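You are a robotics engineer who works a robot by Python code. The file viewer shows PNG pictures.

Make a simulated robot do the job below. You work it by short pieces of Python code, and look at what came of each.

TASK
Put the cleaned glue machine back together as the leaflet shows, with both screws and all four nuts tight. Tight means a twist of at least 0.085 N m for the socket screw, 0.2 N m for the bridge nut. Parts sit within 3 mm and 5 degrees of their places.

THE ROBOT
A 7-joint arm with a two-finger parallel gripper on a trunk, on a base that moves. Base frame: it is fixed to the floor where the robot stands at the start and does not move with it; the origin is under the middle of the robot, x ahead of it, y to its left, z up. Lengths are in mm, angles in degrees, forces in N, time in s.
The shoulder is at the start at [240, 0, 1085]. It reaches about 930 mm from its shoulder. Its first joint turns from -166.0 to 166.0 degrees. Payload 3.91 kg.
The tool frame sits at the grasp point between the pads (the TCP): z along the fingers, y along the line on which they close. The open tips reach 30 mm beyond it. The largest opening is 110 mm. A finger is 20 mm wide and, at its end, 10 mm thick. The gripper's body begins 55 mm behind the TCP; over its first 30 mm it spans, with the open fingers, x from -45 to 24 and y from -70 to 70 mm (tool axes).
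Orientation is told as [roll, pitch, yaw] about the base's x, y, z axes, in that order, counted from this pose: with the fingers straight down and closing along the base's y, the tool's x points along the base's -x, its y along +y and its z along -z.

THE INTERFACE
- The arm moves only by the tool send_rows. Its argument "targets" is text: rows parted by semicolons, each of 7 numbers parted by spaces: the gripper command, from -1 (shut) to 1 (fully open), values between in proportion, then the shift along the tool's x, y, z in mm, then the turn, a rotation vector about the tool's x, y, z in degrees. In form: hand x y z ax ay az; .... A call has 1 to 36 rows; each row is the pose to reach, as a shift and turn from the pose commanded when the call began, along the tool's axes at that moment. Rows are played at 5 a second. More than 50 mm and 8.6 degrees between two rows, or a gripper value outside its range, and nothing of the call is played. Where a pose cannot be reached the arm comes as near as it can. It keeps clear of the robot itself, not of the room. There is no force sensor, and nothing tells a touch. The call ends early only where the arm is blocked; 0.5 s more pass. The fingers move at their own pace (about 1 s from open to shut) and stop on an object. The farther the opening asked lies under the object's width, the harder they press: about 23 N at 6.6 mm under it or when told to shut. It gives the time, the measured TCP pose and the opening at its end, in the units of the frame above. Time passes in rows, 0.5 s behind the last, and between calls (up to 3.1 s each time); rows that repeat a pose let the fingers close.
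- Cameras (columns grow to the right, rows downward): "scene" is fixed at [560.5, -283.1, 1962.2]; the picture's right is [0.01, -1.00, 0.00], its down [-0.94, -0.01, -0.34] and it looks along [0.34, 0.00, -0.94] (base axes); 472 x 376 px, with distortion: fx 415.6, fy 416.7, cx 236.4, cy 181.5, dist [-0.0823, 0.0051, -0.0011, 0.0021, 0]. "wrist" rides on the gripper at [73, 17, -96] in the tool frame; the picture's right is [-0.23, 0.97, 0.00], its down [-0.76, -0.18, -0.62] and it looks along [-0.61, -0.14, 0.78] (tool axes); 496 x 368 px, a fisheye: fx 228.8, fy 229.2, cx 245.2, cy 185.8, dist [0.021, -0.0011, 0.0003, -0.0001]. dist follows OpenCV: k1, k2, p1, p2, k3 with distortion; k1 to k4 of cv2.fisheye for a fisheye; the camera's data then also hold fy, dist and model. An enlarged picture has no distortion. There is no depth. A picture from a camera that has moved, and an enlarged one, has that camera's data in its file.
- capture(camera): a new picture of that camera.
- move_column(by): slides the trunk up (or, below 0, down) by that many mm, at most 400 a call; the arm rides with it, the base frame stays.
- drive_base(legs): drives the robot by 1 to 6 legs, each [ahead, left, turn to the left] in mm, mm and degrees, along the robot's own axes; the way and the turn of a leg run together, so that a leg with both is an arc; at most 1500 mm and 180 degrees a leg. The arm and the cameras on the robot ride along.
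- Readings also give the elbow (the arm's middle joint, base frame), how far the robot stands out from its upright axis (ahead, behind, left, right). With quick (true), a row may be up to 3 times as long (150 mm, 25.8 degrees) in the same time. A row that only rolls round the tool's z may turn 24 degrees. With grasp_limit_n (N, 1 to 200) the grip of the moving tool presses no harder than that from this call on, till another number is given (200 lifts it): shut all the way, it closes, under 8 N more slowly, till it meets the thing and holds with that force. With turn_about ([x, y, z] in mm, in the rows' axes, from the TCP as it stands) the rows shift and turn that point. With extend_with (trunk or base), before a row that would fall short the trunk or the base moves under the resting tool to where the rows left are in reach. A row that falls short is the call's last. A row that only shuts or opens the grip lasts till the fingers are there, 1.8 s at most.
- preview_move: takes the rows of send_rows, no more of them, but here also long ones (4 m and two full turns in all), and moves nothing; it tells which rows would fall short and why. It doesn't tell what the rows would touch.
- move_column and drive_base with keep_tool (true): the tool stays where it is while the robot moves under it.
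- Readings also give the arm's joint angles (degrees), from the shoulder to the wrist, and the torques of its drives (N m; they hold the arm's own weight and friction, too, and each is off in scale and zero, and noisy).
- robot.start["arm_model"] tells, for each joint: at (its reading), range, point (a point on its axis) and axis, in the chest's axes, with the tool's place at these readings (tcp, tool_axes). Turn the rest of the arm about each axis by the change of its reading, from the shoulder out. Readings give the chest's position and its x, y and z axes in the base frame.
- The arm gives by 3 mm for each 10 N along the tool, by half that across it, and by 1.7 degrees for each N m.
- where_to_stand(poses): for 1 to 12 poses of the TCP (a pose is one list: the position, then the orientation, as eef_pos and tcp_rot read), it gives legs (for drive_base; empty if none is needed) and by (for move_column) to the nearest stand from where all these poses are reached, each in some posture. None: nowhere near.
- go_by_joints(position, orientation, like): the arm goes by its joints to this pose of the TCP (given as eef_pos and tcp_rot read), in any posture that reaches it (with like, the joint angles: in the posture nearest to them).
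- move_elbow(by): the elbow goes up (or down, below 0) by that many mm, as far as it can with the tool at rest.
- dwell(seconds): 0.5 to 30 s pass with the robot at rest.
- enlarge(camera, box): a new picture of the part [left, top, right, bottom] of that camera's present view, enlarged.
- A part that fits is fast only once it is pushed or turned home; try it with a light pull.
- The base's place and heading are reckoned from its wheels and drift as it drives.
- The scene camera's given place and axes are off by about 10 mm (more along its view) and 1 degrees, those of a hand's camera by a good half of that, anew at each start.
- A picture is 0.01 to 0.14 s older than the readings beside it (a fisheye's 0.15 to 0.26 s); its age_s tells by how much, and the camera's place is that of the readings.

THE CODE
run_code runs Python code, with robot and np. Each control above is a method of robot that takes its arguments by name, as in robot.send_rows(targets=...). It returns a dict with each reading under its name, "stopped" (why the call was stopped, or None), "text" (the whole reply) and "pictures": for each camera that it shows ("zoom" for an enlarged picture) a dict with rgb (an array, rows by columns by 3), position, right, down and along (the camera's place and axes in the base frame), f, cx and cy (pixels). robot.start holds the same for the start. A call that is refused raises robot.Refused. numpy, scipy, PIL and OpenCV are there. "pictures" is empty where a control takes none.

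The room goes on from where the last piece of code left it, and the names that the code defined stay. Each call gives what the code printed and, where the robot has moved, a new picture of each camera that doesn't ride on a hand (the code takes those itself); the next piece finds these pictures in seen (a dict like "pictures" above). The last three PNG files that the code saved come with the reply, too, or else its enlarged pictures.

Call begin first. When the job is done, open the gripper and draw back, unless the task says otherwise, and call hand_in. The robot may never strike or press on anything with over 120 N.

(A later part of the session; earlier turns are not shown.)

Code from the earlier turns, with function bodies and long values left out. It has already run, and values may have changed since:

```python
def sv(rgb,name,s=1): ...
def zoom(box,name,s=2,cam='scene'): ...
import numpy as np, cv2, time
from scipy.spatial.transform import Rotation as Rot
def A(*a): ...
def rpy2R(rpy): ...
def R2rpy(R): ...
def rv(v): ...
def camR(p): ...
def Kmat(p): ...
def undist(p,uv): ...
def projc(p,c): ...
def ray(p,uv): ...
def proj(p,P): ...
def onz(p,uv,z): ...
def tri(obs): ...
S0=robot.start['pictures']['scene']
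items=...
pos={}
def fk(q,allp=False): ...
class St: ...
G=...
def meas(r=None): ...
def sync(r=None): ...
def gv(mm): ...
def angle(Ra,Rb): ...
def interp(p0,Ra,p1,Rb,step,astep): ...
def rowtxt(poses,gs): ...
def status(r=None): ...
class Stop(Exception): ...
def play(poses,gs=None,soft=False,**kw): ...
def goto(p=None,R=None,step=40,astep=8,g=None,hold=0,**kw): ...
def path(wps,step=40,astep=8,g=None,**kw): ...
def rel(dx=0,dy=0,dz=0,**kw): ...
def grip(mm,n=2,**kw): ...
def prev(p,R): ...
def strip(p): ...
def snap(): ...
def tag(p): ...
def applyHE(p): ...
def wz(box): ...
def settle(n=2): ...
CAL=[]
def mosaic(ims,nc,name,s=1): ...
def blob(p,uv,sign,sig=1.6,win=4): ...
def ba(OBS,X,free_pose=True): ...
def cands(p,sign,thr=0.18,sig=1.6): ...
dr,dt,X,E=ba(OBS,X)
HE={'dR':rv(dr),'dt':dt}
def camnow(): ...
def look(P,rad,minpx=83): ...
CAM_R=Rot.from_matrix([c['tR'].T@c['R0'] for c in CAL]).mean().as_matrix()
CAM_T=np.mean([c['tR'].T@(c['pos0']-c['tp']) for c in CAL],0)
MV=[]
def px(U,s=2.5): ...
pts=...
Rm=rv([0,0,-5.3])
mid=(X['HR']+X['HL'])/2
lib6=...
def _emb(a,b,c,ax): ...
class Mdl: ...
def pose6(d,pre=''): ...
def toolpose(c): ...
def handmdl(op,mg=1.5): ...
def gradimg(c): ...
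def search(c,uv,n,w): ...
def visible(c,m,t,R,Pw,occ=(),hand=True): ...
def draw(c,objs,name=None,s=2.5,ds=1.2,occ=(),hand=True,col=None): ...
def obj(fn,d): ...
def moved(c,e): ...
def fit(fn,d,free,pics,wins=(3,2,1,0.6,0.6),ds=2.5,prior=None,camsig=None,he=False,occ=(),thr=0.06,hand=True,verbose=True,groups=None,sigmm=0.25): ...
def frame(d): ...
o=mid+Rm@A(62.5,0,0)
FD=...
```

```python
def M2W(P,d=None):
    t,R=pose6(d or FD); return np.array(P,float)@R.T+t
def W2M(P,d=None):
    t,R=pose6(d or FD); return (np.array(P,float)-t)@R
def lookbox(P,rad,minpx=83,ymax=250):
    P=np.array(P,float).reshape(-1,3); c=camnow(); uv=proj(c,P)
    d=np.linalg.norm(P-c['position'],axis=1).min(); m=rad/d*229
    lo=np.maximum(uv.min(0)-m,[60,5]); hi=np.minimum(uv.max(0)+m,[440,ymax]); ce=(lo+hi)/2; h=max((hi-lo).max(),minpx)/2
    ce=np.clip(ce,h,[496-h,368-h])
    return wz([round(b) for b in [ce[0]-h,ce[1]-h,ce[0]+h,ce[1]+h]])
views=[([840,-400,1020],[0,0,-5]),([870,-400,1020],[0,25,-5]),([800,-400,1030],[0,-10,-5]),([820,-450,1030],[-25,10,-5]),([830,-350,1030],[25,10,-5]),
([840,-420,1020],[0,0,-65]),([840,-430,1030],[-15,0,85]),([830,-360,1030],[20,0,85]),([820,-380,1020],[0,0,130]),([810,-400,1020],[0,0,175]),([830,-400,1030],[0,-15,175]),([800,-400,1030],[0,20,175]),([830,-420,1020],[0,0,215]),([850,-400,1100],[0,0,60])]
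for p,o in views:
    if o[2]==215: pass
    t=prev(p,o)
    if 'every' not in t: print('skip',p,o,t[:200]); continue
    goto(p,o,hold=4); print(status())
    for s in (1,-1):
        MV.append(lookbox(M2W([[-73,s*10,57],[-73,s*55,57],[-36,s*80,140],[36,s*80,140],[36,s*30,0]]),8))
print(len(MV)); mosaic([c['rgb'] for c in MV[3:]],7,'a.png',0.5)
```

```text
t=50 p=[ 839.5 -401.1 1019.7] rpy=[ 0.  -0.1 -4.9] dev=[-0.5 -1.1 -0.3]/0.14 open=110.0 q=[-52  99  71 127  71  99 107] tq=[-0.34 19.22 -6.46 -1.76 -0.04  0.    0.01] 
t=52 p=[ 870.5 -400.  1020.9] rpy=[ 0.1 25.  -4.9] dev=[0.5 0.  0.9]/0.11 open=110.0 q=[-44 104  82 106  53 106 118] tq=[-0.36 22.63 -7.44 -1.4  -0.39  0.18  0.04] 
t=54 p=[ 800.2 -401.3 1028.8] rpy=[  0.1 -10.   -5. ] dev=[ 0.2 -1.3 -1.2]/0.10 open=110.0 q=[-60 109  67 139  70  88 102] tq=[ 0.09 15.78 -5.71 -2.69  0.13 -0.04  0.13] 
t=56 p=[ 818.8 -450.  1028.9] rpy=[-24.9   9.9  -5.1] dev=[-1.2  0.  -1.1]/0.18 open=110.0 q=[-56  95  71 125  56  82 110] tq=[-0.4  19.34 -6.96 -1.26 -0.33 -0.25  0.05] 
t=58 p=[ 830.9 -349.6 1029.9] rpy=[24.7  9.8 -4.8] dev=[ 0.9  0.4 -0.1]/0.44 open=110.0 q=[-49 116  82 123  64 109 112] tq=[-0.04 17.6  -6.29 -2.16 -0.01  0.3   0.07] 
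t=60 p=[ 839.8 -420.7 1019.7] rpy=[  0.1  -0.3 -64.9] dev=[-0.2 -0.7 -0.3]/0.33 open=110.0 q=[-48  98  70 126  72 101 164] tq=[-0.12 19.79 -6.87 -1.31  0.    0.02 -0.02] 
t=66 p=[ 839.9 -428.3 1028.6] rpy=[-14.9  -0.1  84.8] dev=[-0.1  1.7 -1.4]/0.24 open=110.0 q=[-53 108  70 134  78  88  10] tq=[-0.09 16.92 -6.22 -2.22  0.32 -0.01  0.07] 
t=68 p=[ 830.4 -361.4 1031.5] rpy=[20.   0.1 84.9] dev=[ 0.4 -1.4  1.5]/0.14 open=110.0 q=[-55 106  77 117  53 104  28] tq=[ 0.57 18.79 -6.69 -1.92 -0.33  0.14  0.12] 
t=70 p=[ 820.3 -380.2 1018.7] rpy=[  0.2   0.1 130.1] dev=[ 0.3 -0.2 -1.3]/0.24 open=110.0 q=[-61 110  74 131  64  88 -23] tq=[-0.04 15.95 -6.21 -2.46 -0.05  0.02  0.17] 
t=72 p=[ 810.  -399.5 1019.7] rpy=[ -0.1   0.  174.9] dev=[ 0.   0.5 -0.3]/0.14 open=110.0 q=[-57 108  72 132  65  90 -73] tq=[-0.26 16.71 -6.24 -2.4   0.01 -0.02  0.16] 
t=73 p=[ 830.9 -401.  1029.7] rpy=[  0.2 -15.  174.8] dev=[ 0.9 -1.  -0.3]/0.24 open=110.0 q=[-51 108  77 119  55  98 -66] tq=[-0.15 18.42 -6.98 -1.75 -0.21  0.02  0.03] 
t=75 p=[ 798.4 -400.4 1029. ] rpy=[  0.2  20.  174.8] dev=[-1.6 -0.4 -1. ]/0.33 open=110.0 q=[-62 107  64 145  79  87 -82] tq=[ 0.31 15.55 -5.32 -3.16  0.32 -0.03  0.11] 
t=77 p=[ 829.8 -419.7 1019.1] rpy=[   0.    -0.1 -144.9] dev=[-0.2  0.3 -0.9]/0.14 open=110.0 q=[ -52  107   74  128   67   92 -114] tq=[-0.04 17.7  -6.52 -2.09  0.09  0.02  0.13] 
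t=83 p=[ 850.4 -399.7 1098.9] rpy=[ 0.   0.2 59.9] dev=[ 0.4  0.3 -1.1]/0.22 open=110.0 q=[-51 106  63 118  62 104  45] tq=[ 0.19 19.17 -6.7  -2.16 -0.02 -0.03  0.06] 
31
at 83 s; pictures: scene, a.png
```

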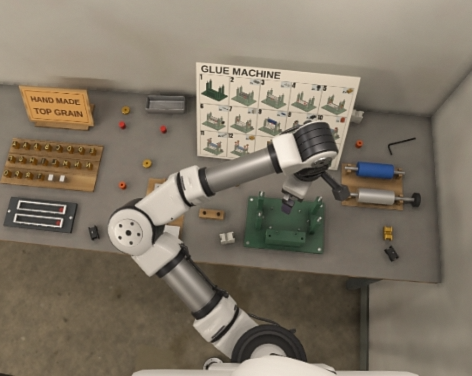

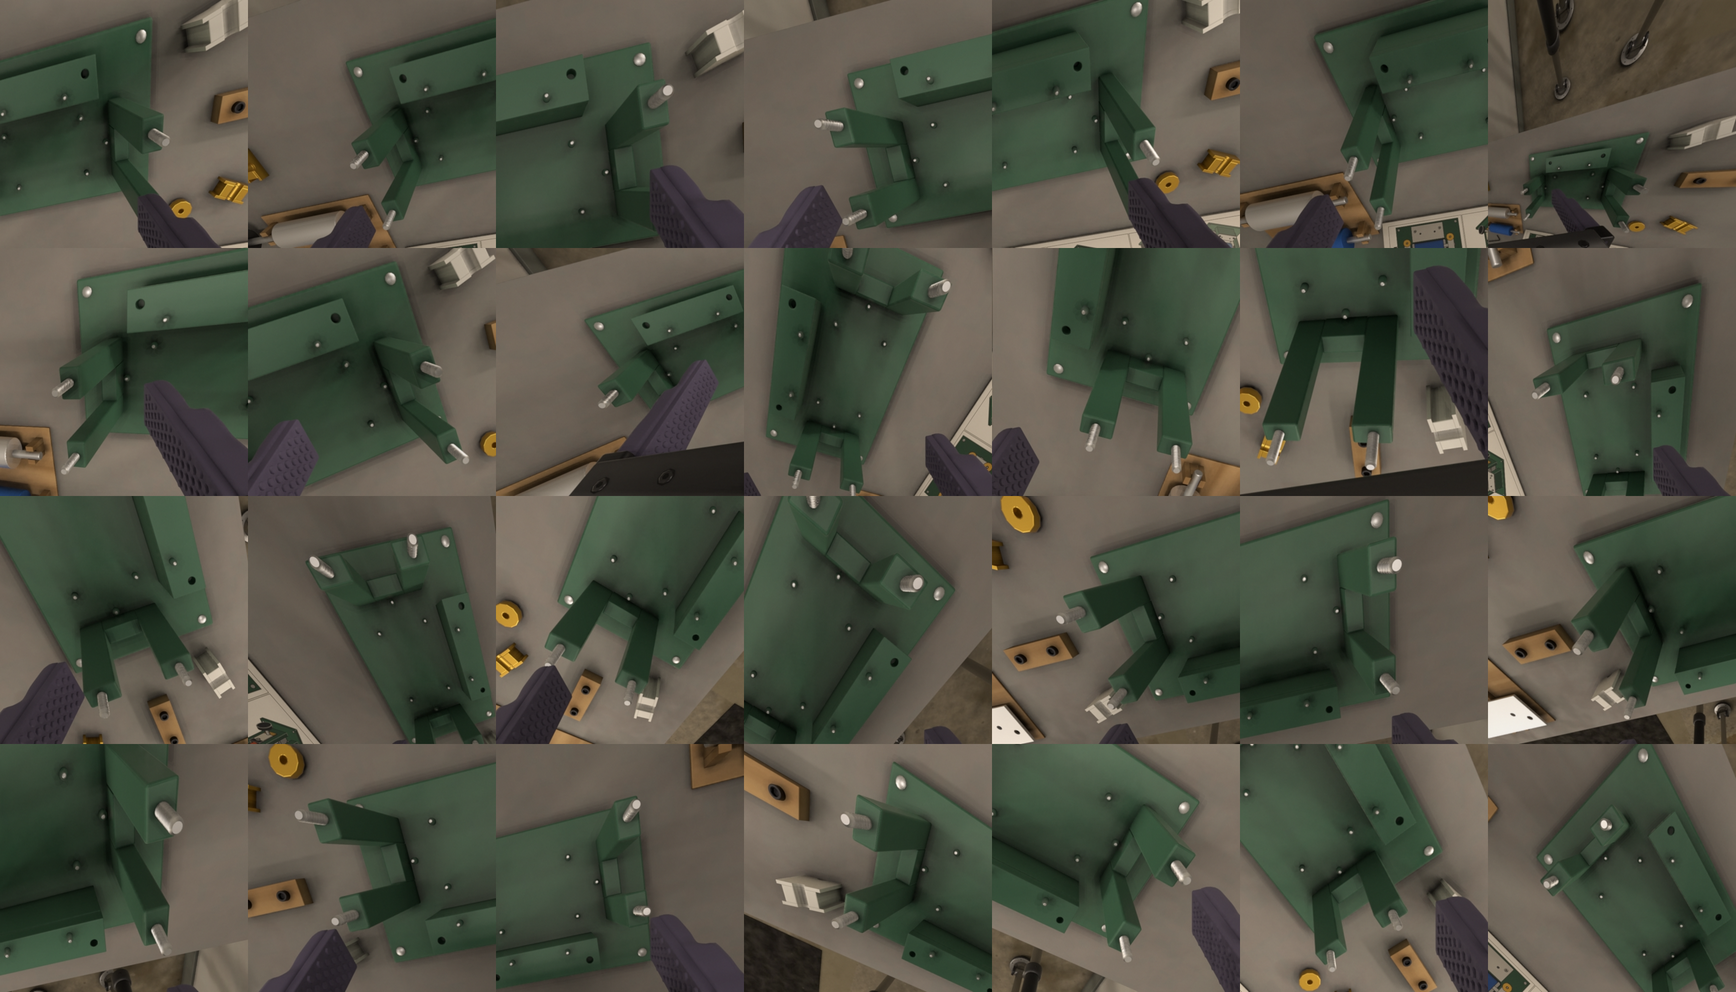

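```python
FD.update(z=812,bx1=60,by=108.5,yc=74.5,hp=120,hs=145,pz=58)
t0=time.time()
o=fit(frame,FD,['x','y','z','yaw','yc','hp','hs','pz','by','bx0','bx1','xi','xo','xs'],MV,wins=(4,3,2.5),ds=4,camsig=(0.6,0.12),he=True); print(o['h'],o['hsd'],time.time()-t0)
allp=[k for k in FD if k not in ('bt',)]
o=fit(frame,o['d'],allp,MV,wins=(3,2,1.5,1),ds=4,camsig=(0.6,0.12),he=True); print(o['h'],o['hsd'],time.time()-t0); print(o['E'])
mosaic([draw(o['cams'][i],[obj(frame,o['d'])],None,1.3,ds=2) for i in (0,2,5,6,13,14,19,22,26)],3,'a.png')
```

```text
x=844.69(0.16) y=-395.19(0.16) z=811.35(0.62) yaw=-5.15(0.11) yc=73.82(0.02) hp=119.93(0.06) hs=143.95(0.06) pz=57.89(0.07) by=107.95(0.03) bx0=-86.59(0.03) bx1=58.20(0.03) xi=15.26(0.01) xo=36.23(0.01) xs=26.52(0.01) | med 0.31 inl 0.56 n [415, 395, 587, 451, 477, 286, 444, 440, 518, 775, 430, 413, 351, 714, 440, 321, 591, 455, 740, 485, 451, 441, 392, 480, 427, 456, 377, 477, 450, 512, 645]
[-0.31 -0.74  3.42  0.19 -0.03 -0.24] [0.2  0.39 0.51 0.03 0.07 0.09] 10.731094121932983
x=844.96(0.21) y=-394.99(0.20) z=810.09(1.23) yaw=-5.08(0.11) rx=0.03(0.03) ry=0.01(0.03) bx0=-87.84(0.39) bx1=58.50(0.26) by=108.77(0.48) px0=-74.04(0.33) px1=-46.26(0.20) py=51.89(0.23) pz=57.61(0.29) yc=75.15(0.33) xi=15.64(0.07) xo=36.71(0.16) th=12.83(0.06) hp=119.50(0.54) xs=27.04(0.12) rs=3.01(0.02) hs=144.13(0.65) rt=1.98(0.01) tx=27.54(0.12) ty=40.09(0.18) ty2=63.66(0.28) tz=7.24(0.14) tr=1.22(0.01) sill=24.61(0.19) hx=-64.13(0.28) hy=43.09(0.19) hr=2.91(0.02) qx=-53.20(0.23) qy=25.08(0.11) qz=66.58(0.33) cx0=-77.14(0.34) cx1=50.16(0.23) cy=100.31(0.44) cz=0.56(0.17) cr=4.30(0.03) | med 0.16 inl 0.77 n [412, 393, 585, 451, 481, 284, 433, 437, 519, 775, 424, 421, 347, 684, 432, 318, 586, 452, 731, 485, 458, 441, 394, 479, 420, 456, 377, 475, 451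, 514, 647]
[-0.26 -0.8   1.15  0.08  0.02 -0.28] [0.21 0.39 0.66 0.03 0.07 0.09] 38.331013441085815
[[ 0.14 -1.6   0.   -0.03  0.1  -0.04]
 [-0.43 -0.37  0.06 -0.    0.08 -0.13]
 [ 0.22  0.16 -0.91  0.01 -0.05  0.08]
 [ 0.42  0.61 -1.59  0.02  0.1  -0.06]
 [-0.23 -0.15 -1.68  0.11  0.01  0.05]
 [-0.64  0.54  0.28  0.05  0.04 -0.02]
 [ 0.06 -0.34  0.57  0.01 -0.04  0.04]
 [ 0.69 -0.46  0.03 -0.03 -0.02 -0.01]
 [ 0.62 -0.92 -1.22  0.01  0.05 -0.03]
 [-0.12  0.18 -0.15 -0.03 -0.45 -0.07]
 [-0.75  0.45  0.59  0.02  0.06  0.03]
 [ 0.9   0.19  1.63  0.02  0.06  0.12]
 [-0.99  0.3   1.02 -0.06  0.06  0.06]
 [ 0.18  0.4   0.38 -0.04 -0.13 -0.01]
 [-0.4   0.08  0.79 -0.01  0.1  -0.  ]
 [ 0.32  0.93  0.21 -0.02 -0.05 -0.04]]
at 83 s; pictures: a.png
```

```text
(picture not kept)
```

```python
FD=dict(o['d']); FD.update(yc=75,hy=43,qy=25,ty=40,xs=27,cy=100,hx=-64,qx=-53,tx=27.5,ty2=63.5,rx=0,ry=0,by=109.5,bx1=59.5,bx0=-87,bt=8)
free=['x','y','z','yaw','bx0','bx1','by','bt','px0','px1','py','pz','xi','xo','th','hp','hs','tz','sill','qz','cz']
o=fit(frame,FD,free,MV,wins=(2,1.5,1,0.7,0.7),ds=4,camsig=(0.7,0.1),he=True,sigmm=0.2); print(o['h'],o['hsd']); print(o['E'].std(0)); FD=o['d']
h=o['h']; HE={'dt':HE['dt']+HE['dR']@h[:3],'dR':HE['dR']@rv(h[3:])}
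for c in MV+CAL: applyHE(c)
print('cam in tool',CAM_T+CAM_R@HE['dt'])
# true offset of tool vs command in these views
for c in o['cams'][::2]:
    tp,tR=toolpose(c); print(tp-c['cp'],np.degrees(Rot.from_matrix(tR@c['cR'].T).as_rotvec()),' read err',c['tp']-tp,' cam err',toolpose(MV[[id(x['rgb']) for x in MV].index(id(c['rgb']))])[0]-tp)
```

```text
x=844.99(0.18) y=-395.10(0.19) z=808.82(0.72) yaw=-5.08(0.10) bx0=-87.83(0.03) bx1=59.99(0.03) by=109.90(0.04) bt=5.78(0.54) px0=-73.91(0.02) px1=-46.22(0.02) py=51.81(0.03) pz=59.18(0.11) xi=15.64(0.01) xo=36.61(0.01) th=12.84(0.02) hp=121.08(0.12) hs=145.62(0.12) tz=9.06(0.11) sill=26.41(0.13) qz=68.40(0.13) cz=2.54(0.13) | med 0.14 inl 0.76 n [331, 389, 583, 447, 482, 281, 429, 430, 516, 775, 421, 416, 349, 687, 420, 311, 588, 447, 725, 482, 455, 439, 388, 477, 421, 452, 375, 473, 442, 509, 641]
[-0.27 -0.74  1.25  0.08  0.01 -0.29] [0.21 0.45 0.58 0.03 0.06 0.08]
[0.54 0.6  0.93 0.05 0.12 0.06]
cam in tool [ 69.58  22.27 -97.08]
[-0.97 -0.44  2.34] [-0.23 -0.05  0.05]  read err [-0.43  0.04 -0.74]  cam err [-0.17  1.48 -0.66]
[ 0.59 -0.15 -0.24] [ 0.09 -0.04  0.02]  read err [-0.09  0.45  0.34]  cam err [ 0.52  0.51 -0.17]
[ 0.23 -0.46 -0.46] [ 0.01 -0.04  0.17]  read err [-0.73 -0.64  0.16]  cam err [-0.28 -0.17  0.98]
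[0.45 0.33 0.02] [ 0.13 -0.03 -0.01]  read err [ 0.05 -0.33  0.88]  cam err [-0.32 -0.66  1.69]
[ 0.26 -0.92 -0.76] [ 0.04 -0.11  0.04]  read err [-0.06 -0.38 -0.44]  cam err [0.14 0.18 1.69]
[-0.24 -1.01 -1.14] [ 0.13 -0.16 -0.1 ]  read err [-0.96  1.01  0.04]  cam err [ 0.63 -0.6  -0.35]
[0.13 0.12 0.34] [-0.24 -0.27  0.29]  read err [ 0.77  0.28 -0.44]  cam err [-0.04  0.44 -0.68]
[ 0.32 -0.75  0.34] [-0.28 -0.28  0.09]  read err [-0.52  0.05 -0.64]  cam err [-0.73  0.4   0.03]
[-0.09  0.85 -0.72] [ 0.1  -0.   -0.22]  read err [-0.01  0.85 -0.68]  cam err [-0.56  0.85  1.22]
[ 0.32 -0.59  0.46] [-0.14 -0.33 -0.23]  read err [ 0.08 -0.81  1.04]  cam err [ 0.1  -0.09  0.31]
[-0.19 -0.25 -0.72] [-0.19 -0.01  0.11]  read err [ 0.49  0.05 -0.58]  cam err [ 0.79 -0.45 -0.58]
[ 0.01  0.33 -0.49] [-0.11 -0.04 -0.03]  read err [-0.01  0.17  0.19]  cam err [-0.92 -0.16 -1.62]
[ 0.01 -0.07  0.57] [-0.16 -0.01 -0.05]  read err [ 0.89 -0.93 -0.87]  cam err [ 1.07 -0.31 -0.94]
[-1.17  0.63 -0.4 ] [-0.17  0.06 -0.17]  read err [-0.43 -1.03 -0.6 ]  cam err [-0.27 -0.36 -0.27]
[-0.01 -0.37 -0.48] [-0.01  0.01  0.21]  read err [-0.19  0.67 -0.42]  cam err [ 0.41 -0.1  -0.79]
[-0.32  0.82 -0.21] [-0.19  0.11  0.03]  read err [ 0.72 -0.52 -0.89]  cam err [-0.37 -0.94  0.15]
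at 83 s; pictures: none, as the robot has not moved
```

```python
dz=FD['z']-810
for k in ['pz','hp','hs','tz','sill','qz','cz']: FD[k]+=dz
FD['z']=810; FD['bt']=8; FD['cz']=1.3
lib7=r'''
def tag(p):
    p['tp'],p['tR']=meas(); p['cp'],p['cR']=G.p.copy(),G.R.copy(); p['open']=G.r['opening']
    Rc=camR(p); tRc=Rc@CAM_R.T; tpc=np.array(p['position'],float)-tRc@CAM_T
    free=np.linalg.norm((tpc+p['tp'])/2-p['cp'])<2.0 and not getattr(G,'contact',False)
    w=[.3,.3,.4] if free else [.5,.5,1e-6]
    t=w[0]*tpc+w[1]*p['tp']+w[2]*p['cp']; R=Rot.from_matrix([tRc,p['tR'],p['cR']]).mean([.45,.35,.2] if free else [.55,.45,1e-6]).as_matrix()
    p['R0']=R@CAM_R; p['pos0']=t+R@CAM_T; p['piv']=t; applyHE(p); return p
def intool(c):
    """the picture with its camera told in the tool frame"""
    o=dict(c); o.pop('piv',None); o.pop('tp',None); o['R0']=CAM_R.copy(); o['pos0']=CAM_T.copy(); applyHE(o); return o
def T2W(P): return np.array(P,float)@G.R.T+G.p
def fingers(d):
    m=Mdl()
    for s in (1,-1):
        y=s*d['op']/2; m.box(-d['w'],d['w'],min(y,y+s*3),max(y,y+s*3),-50,d['tip'])
    return m
'''
exec(lib7); open('lib7.py','w').write(lib7)
goto([880,-250,1050],-5,hold=2)
FP=[]
for op in (110,60,20,0):
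    grip(op,6); print(status())
    if op>50:
        for s in (1,-1): FP.append(look(T2W([[0,s*op/2,30],[0,s*op/2,0]]),14))
    else: FP.append(look(T2W([[0,0,30],[0,0,0]]),22))
mosaic([draw(intool(c),[obj(fingers,dict(x=0,y=0,z=0,yaw=0,op=c['open'],w=10,tip=30))],None,1.3,hand=False) for c in FP],3,'a.png')
```

```text
t=86 p=[ 878.9 -248.6 1050.3] rpy=[-0.1  0.1 -4.9] dev=[-1.1  1.4  0.3]/0.17 open=110.0 q=[-73 105  71 118  68  99 135] tq=[-0.17 19.63 -6.9  -2.01  0.01  0.02  0.05] 
t=88 p=[ 878.8 -248.8 1049. ] rpy=[-0.1  0.1 -4.9] dev=[-1.2  1.2 -1. ]/0.17 open=60.5 q=[-73 105  71 118  68  99 135] tq=[-0.29 19.54 -7.13 -1.83 -0.04  0.02  0.05] 
t=90 p=[ 878.8 -248.8 1049. ] rpy=[-0.1  0.1 -4.9] dev=[-1.2  1.2 -1. ]/0.17 open=20.5 q=[-73 105  71 118  68  99 135] tq=[ 0.06 19.41 -6.83 -2.02  0.    0.    0.04] 
t=92 p=[ 878.8 -248.8 1048.9] rpy=[-0.1  0.1 -4.9] dev=[-1.2  1.2 -1.1]/0.17 open=0.0 q=[-73 105  71 118  68  99 135] tq=[-0.11 19.51 -7.21 -2.12 -0.02  0.07  0.04]
at 92 s; pictures: scene, a.png
```

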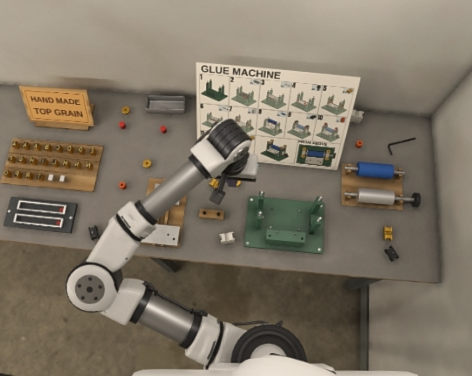

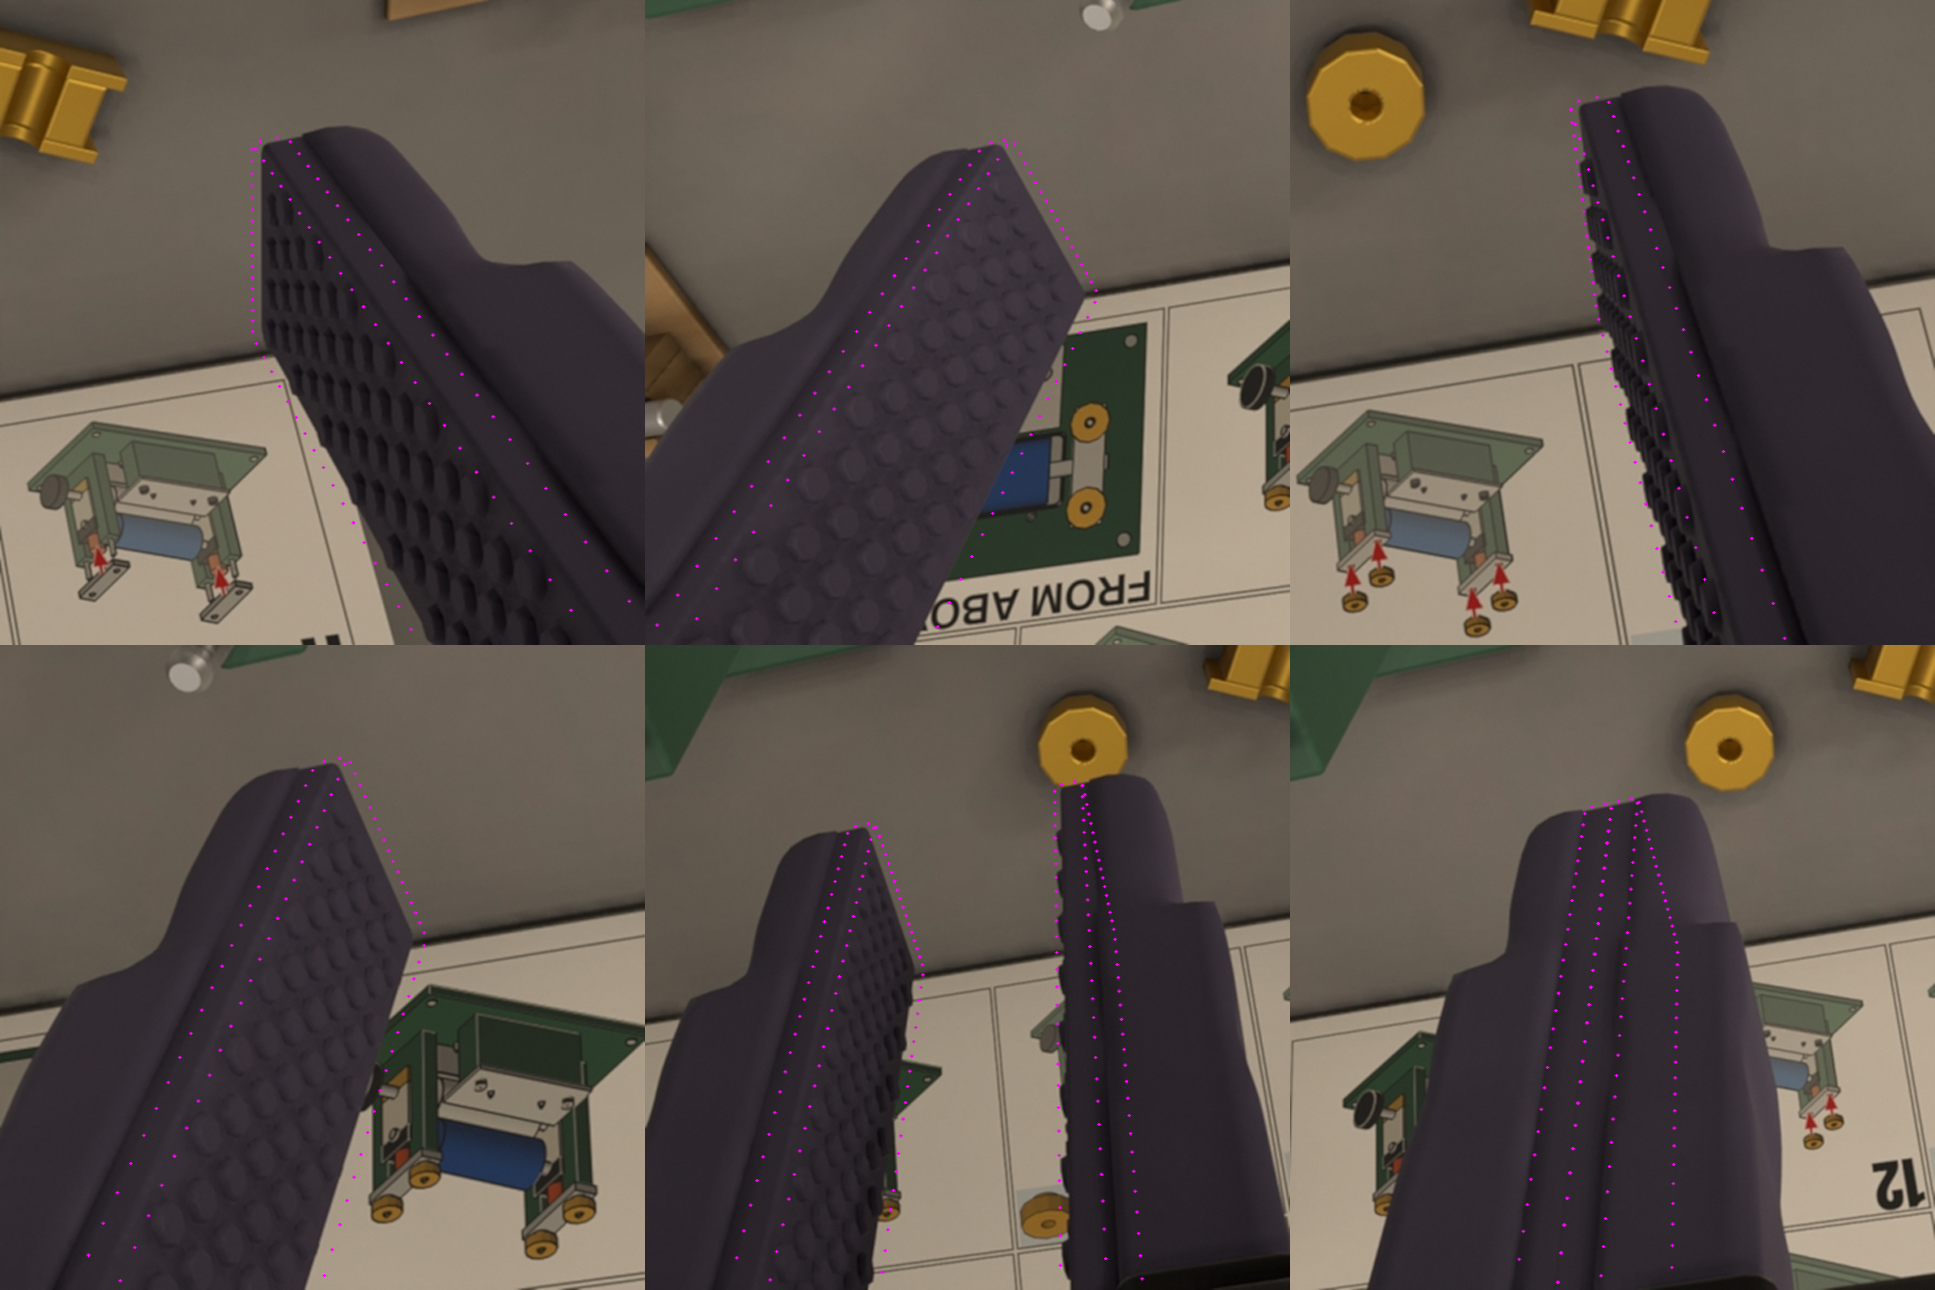

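```python
grip(110,4)
ZT=802
for k,(uv,z) in items.items():
    pos[k]=onz(S0,uv,z+42)
off=(M2W([[-87,110,0],[-87,-110,0],[60,110,0],[60,-110,0]])-np.array([pos[k] for k in ['mFL','mFR','mBL','mBR']])); print(off)
for k in pos: pos[k][:2]+=off.mean(0)[:2]; print(k,pos[k])
SV={k:[] for k in pos}
def survey(keys,rad):
    for k,r in zip(keys,rad): SV[k].append(look(pos[k],r))
goto([850,-210,1010],-5,hold=3); survey(['whtL','screws','brsL','nutD'],[35,35,30,25])
goto([860,-215,1000],85,hold=3); survey(['whtL','screws','brsL','plate','bar1'],[35,35,30,65,65])
mosaic([SV[k][i]['rgb'] for k,i in [('whtL',0),('screws',0),('brsL',0),('whtL',1),('screws',1),('brsL',1),('nutD',0),('plate',0),('bar1',0)]],3,'a.png',1.25)
```

```text
[[-18.24  24.75   0.  ]
 [-19.15  28.76   0.  ]
 [-24.66  26.11   0.  ]
 [-24.29  27.91   0.  ]]
tray [1216.42  -26.34  827.  ]
nutA [1196.36  102.64  812.  ]
nutB [1015.32   16.56  812.  ]
nutC [835.14  89.26 812.  ]
nutD [ 959.92 -251.82  812.  ]
sprL [941.13  82.61 822.  ]
sprR [1078.43 -624.48  822.  ]
blkL [800.84 148.15 817.  ]
blkR [ 744.74 -688.69  817.  ]
brsL [ 948.3  -193.35  817.  ]
brsR [ 804.55 -686.73  817.  ]
whtL [ 782.89 -225.83  842.  ]
whtR [1166.87 -621.45  842.  ]
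plate [796.59 -36.94 822.  ]
bar1 [933.05 -53.93 822.  ]
bar2 [896.49 -50.43 822.  ]
screws [ 857.6  -181.81  827.  ]
blue [ 986.03 -657.39  842.  ]
steel [ 903.37 -651.49  842.  ]
key [1097.33 -759.51  807.  ]
mFL [ 764.72 -275.7   810.  ]
mFR [ 746.15 -498.85  810.  ]
mBL [ 917.57 -290.07  810.  ]
mBR [ 897.72 -511.01  810.  ]
edgeL [775.09 435.9  802.  ]
edgeR [ 668.07 -825.76  802.  ]
corner [1186.22 -875.3   802.  ]
backL [1308.55  549.78  802.  ]
leafL [1043.45 -132.41  802.  ]
leafR [ 988.1  -548.64  802.  ]
at 98 s; pictures: scene, a.png
```

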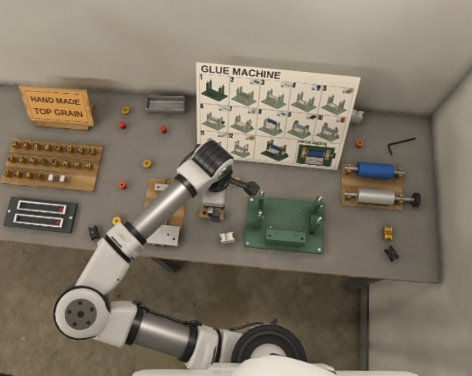

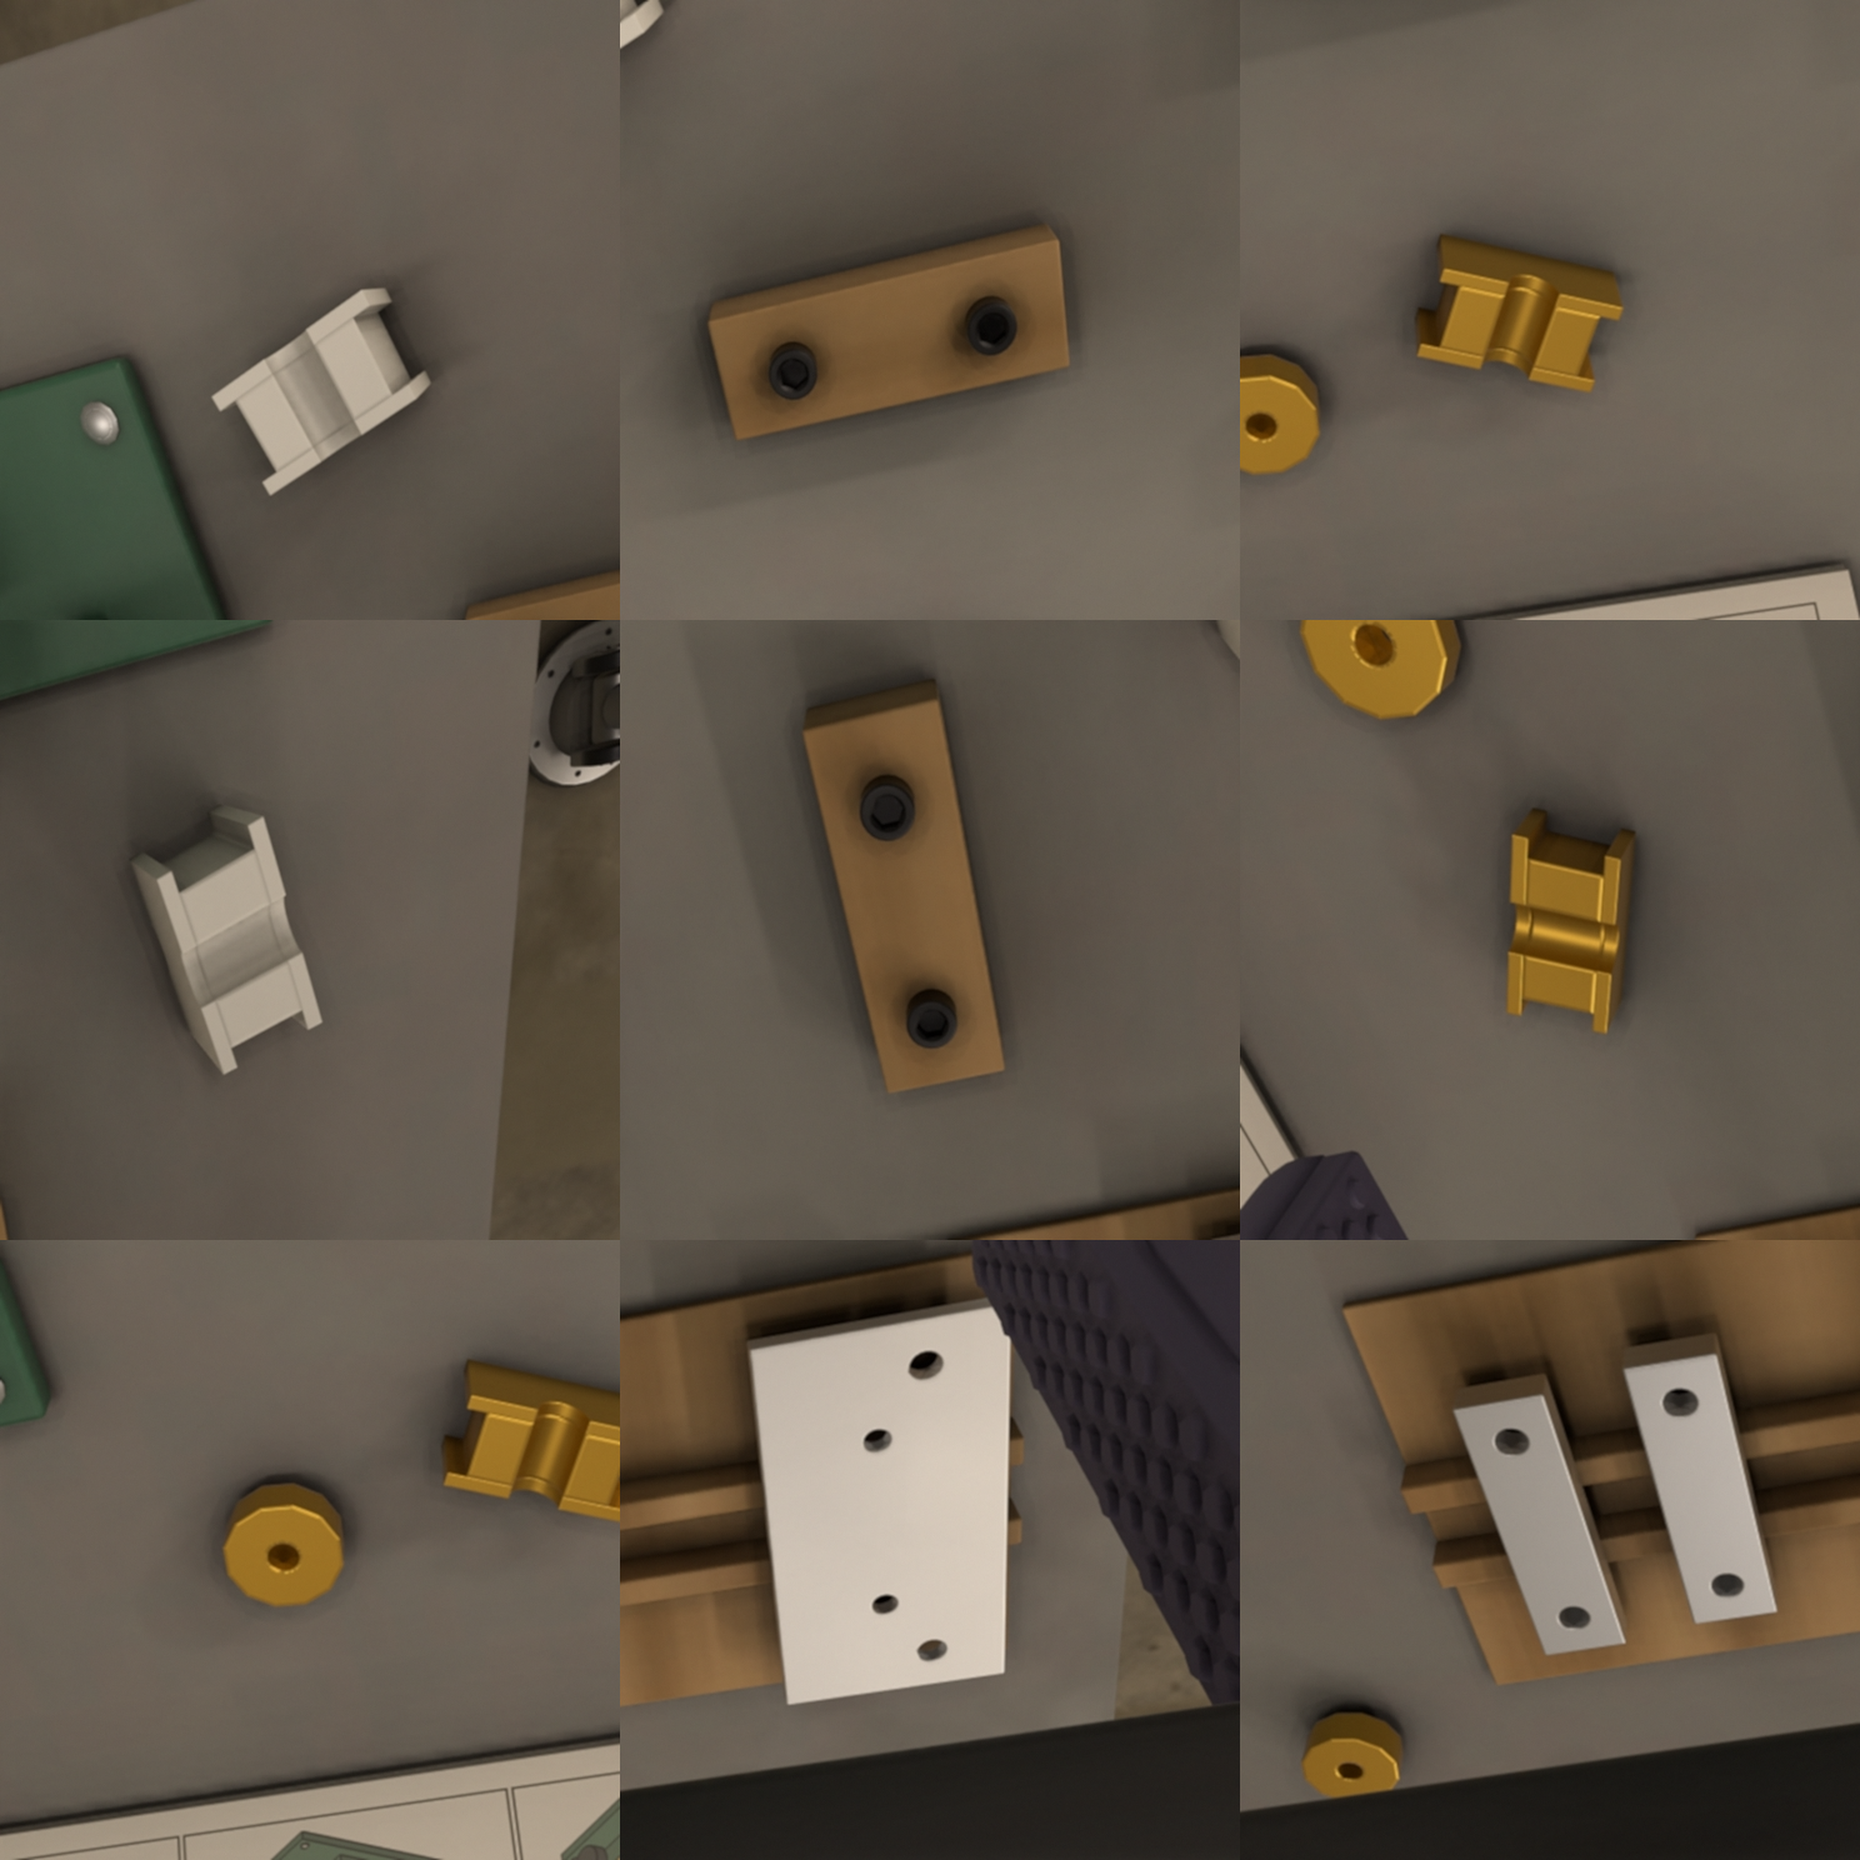

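```python
def survey(keys,rad):
    for k,r in zip(keys,rad): SV[k].append(look(pos[k],r))
K1=['whtL','screws','brsL','nutD']; R1=[35,35,30,25]
goto([860,-130,960],85); goto([900,-130,930],175,hold=3); print(status()); survey(['screws','brsL','nutD','bar1','bar2'],[35,30,25,45,45])
goto([800,-130,930],175,hold=3); print(status()); survey(['whtL','screws','plate'],[35,35,60])
goto([830,-130,930],60); goto([840,-150,930],-55,hold=3); print(status()); survey(K1,R1)
goto([810,-60,930],-5,hold=3); print(status()); survey(['plate','bar1','bar2','whtL'],[60,45,45,35])
goto([920,-180,930],-5,hold=3); print(status()); survey(['brsL','nutD','screws'],[30,25,35])
mosaic([c['rgb'] for k in ['whtL','screws','brsL'] for c in SV[k][-3:]],3,'a.png',1.25)
mosaic([c['rgb'] for k in ['nutD','plate','bar1'] for c in SV[k][-3:]],3,'b.png',1.25)
```

```text
t=102 p=[ 899.6 -129.2  930. ] rpy=[  0.2   0.3 175. ] dev=[-0.4  0.8  0. ]/0.36 open=109.9 q=[-82 110  96 113  73  77 -24] tq=[-0.23 21.28 -7.35 -1.61 -0.01 -0.02  0.11] 
t=104 p=[ 799.  -131.8  928. ] rpy=[  0.1   0.3 175. ] dev=[-1.  -1.8 -2. ]/0.32 open=109.9 q=[-98 108  90 131  76  78 -26] tq=[ 0.68 18.19 -6.52 -1.54 -0.09  0.05  0.08] 
t=110 p=[ 838.7 -145.   929.8] rpy=[  0.2  -0.1 -29.7] dev=[-1.3  5.  -0.2]/25.30 open=109.9 q=[-87  80  76 126  91 107 172] tq=[-0.53 20.39 -6.81  0.32 -0.01 -0.01  0.06] 
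t=113 p=[769.8 -76.8 930.1] rpy=[-0.1  0.  20.6] dev=[-40.2 -16.8   0.1]/25.60 open=109.9 q=[-105   89   82  129   86   97  135] tq=[ 0.53 19.95 -6.86 -0.22 -0.01  0.08  0.14] 
t=114 p=[ 922.1 -137.   928.6] rpy=[ 0.   0.1 20.6] dev=[ 2.1 43.  -1.4]/25.60 open=109.9 q=[-78  91  84 110  87  95 127] tq=[-0.69 22.11 -8.03 -0.06  0.05 -0.03  0.03]
at 114 s; pictures: scene, a.png, b.png
```

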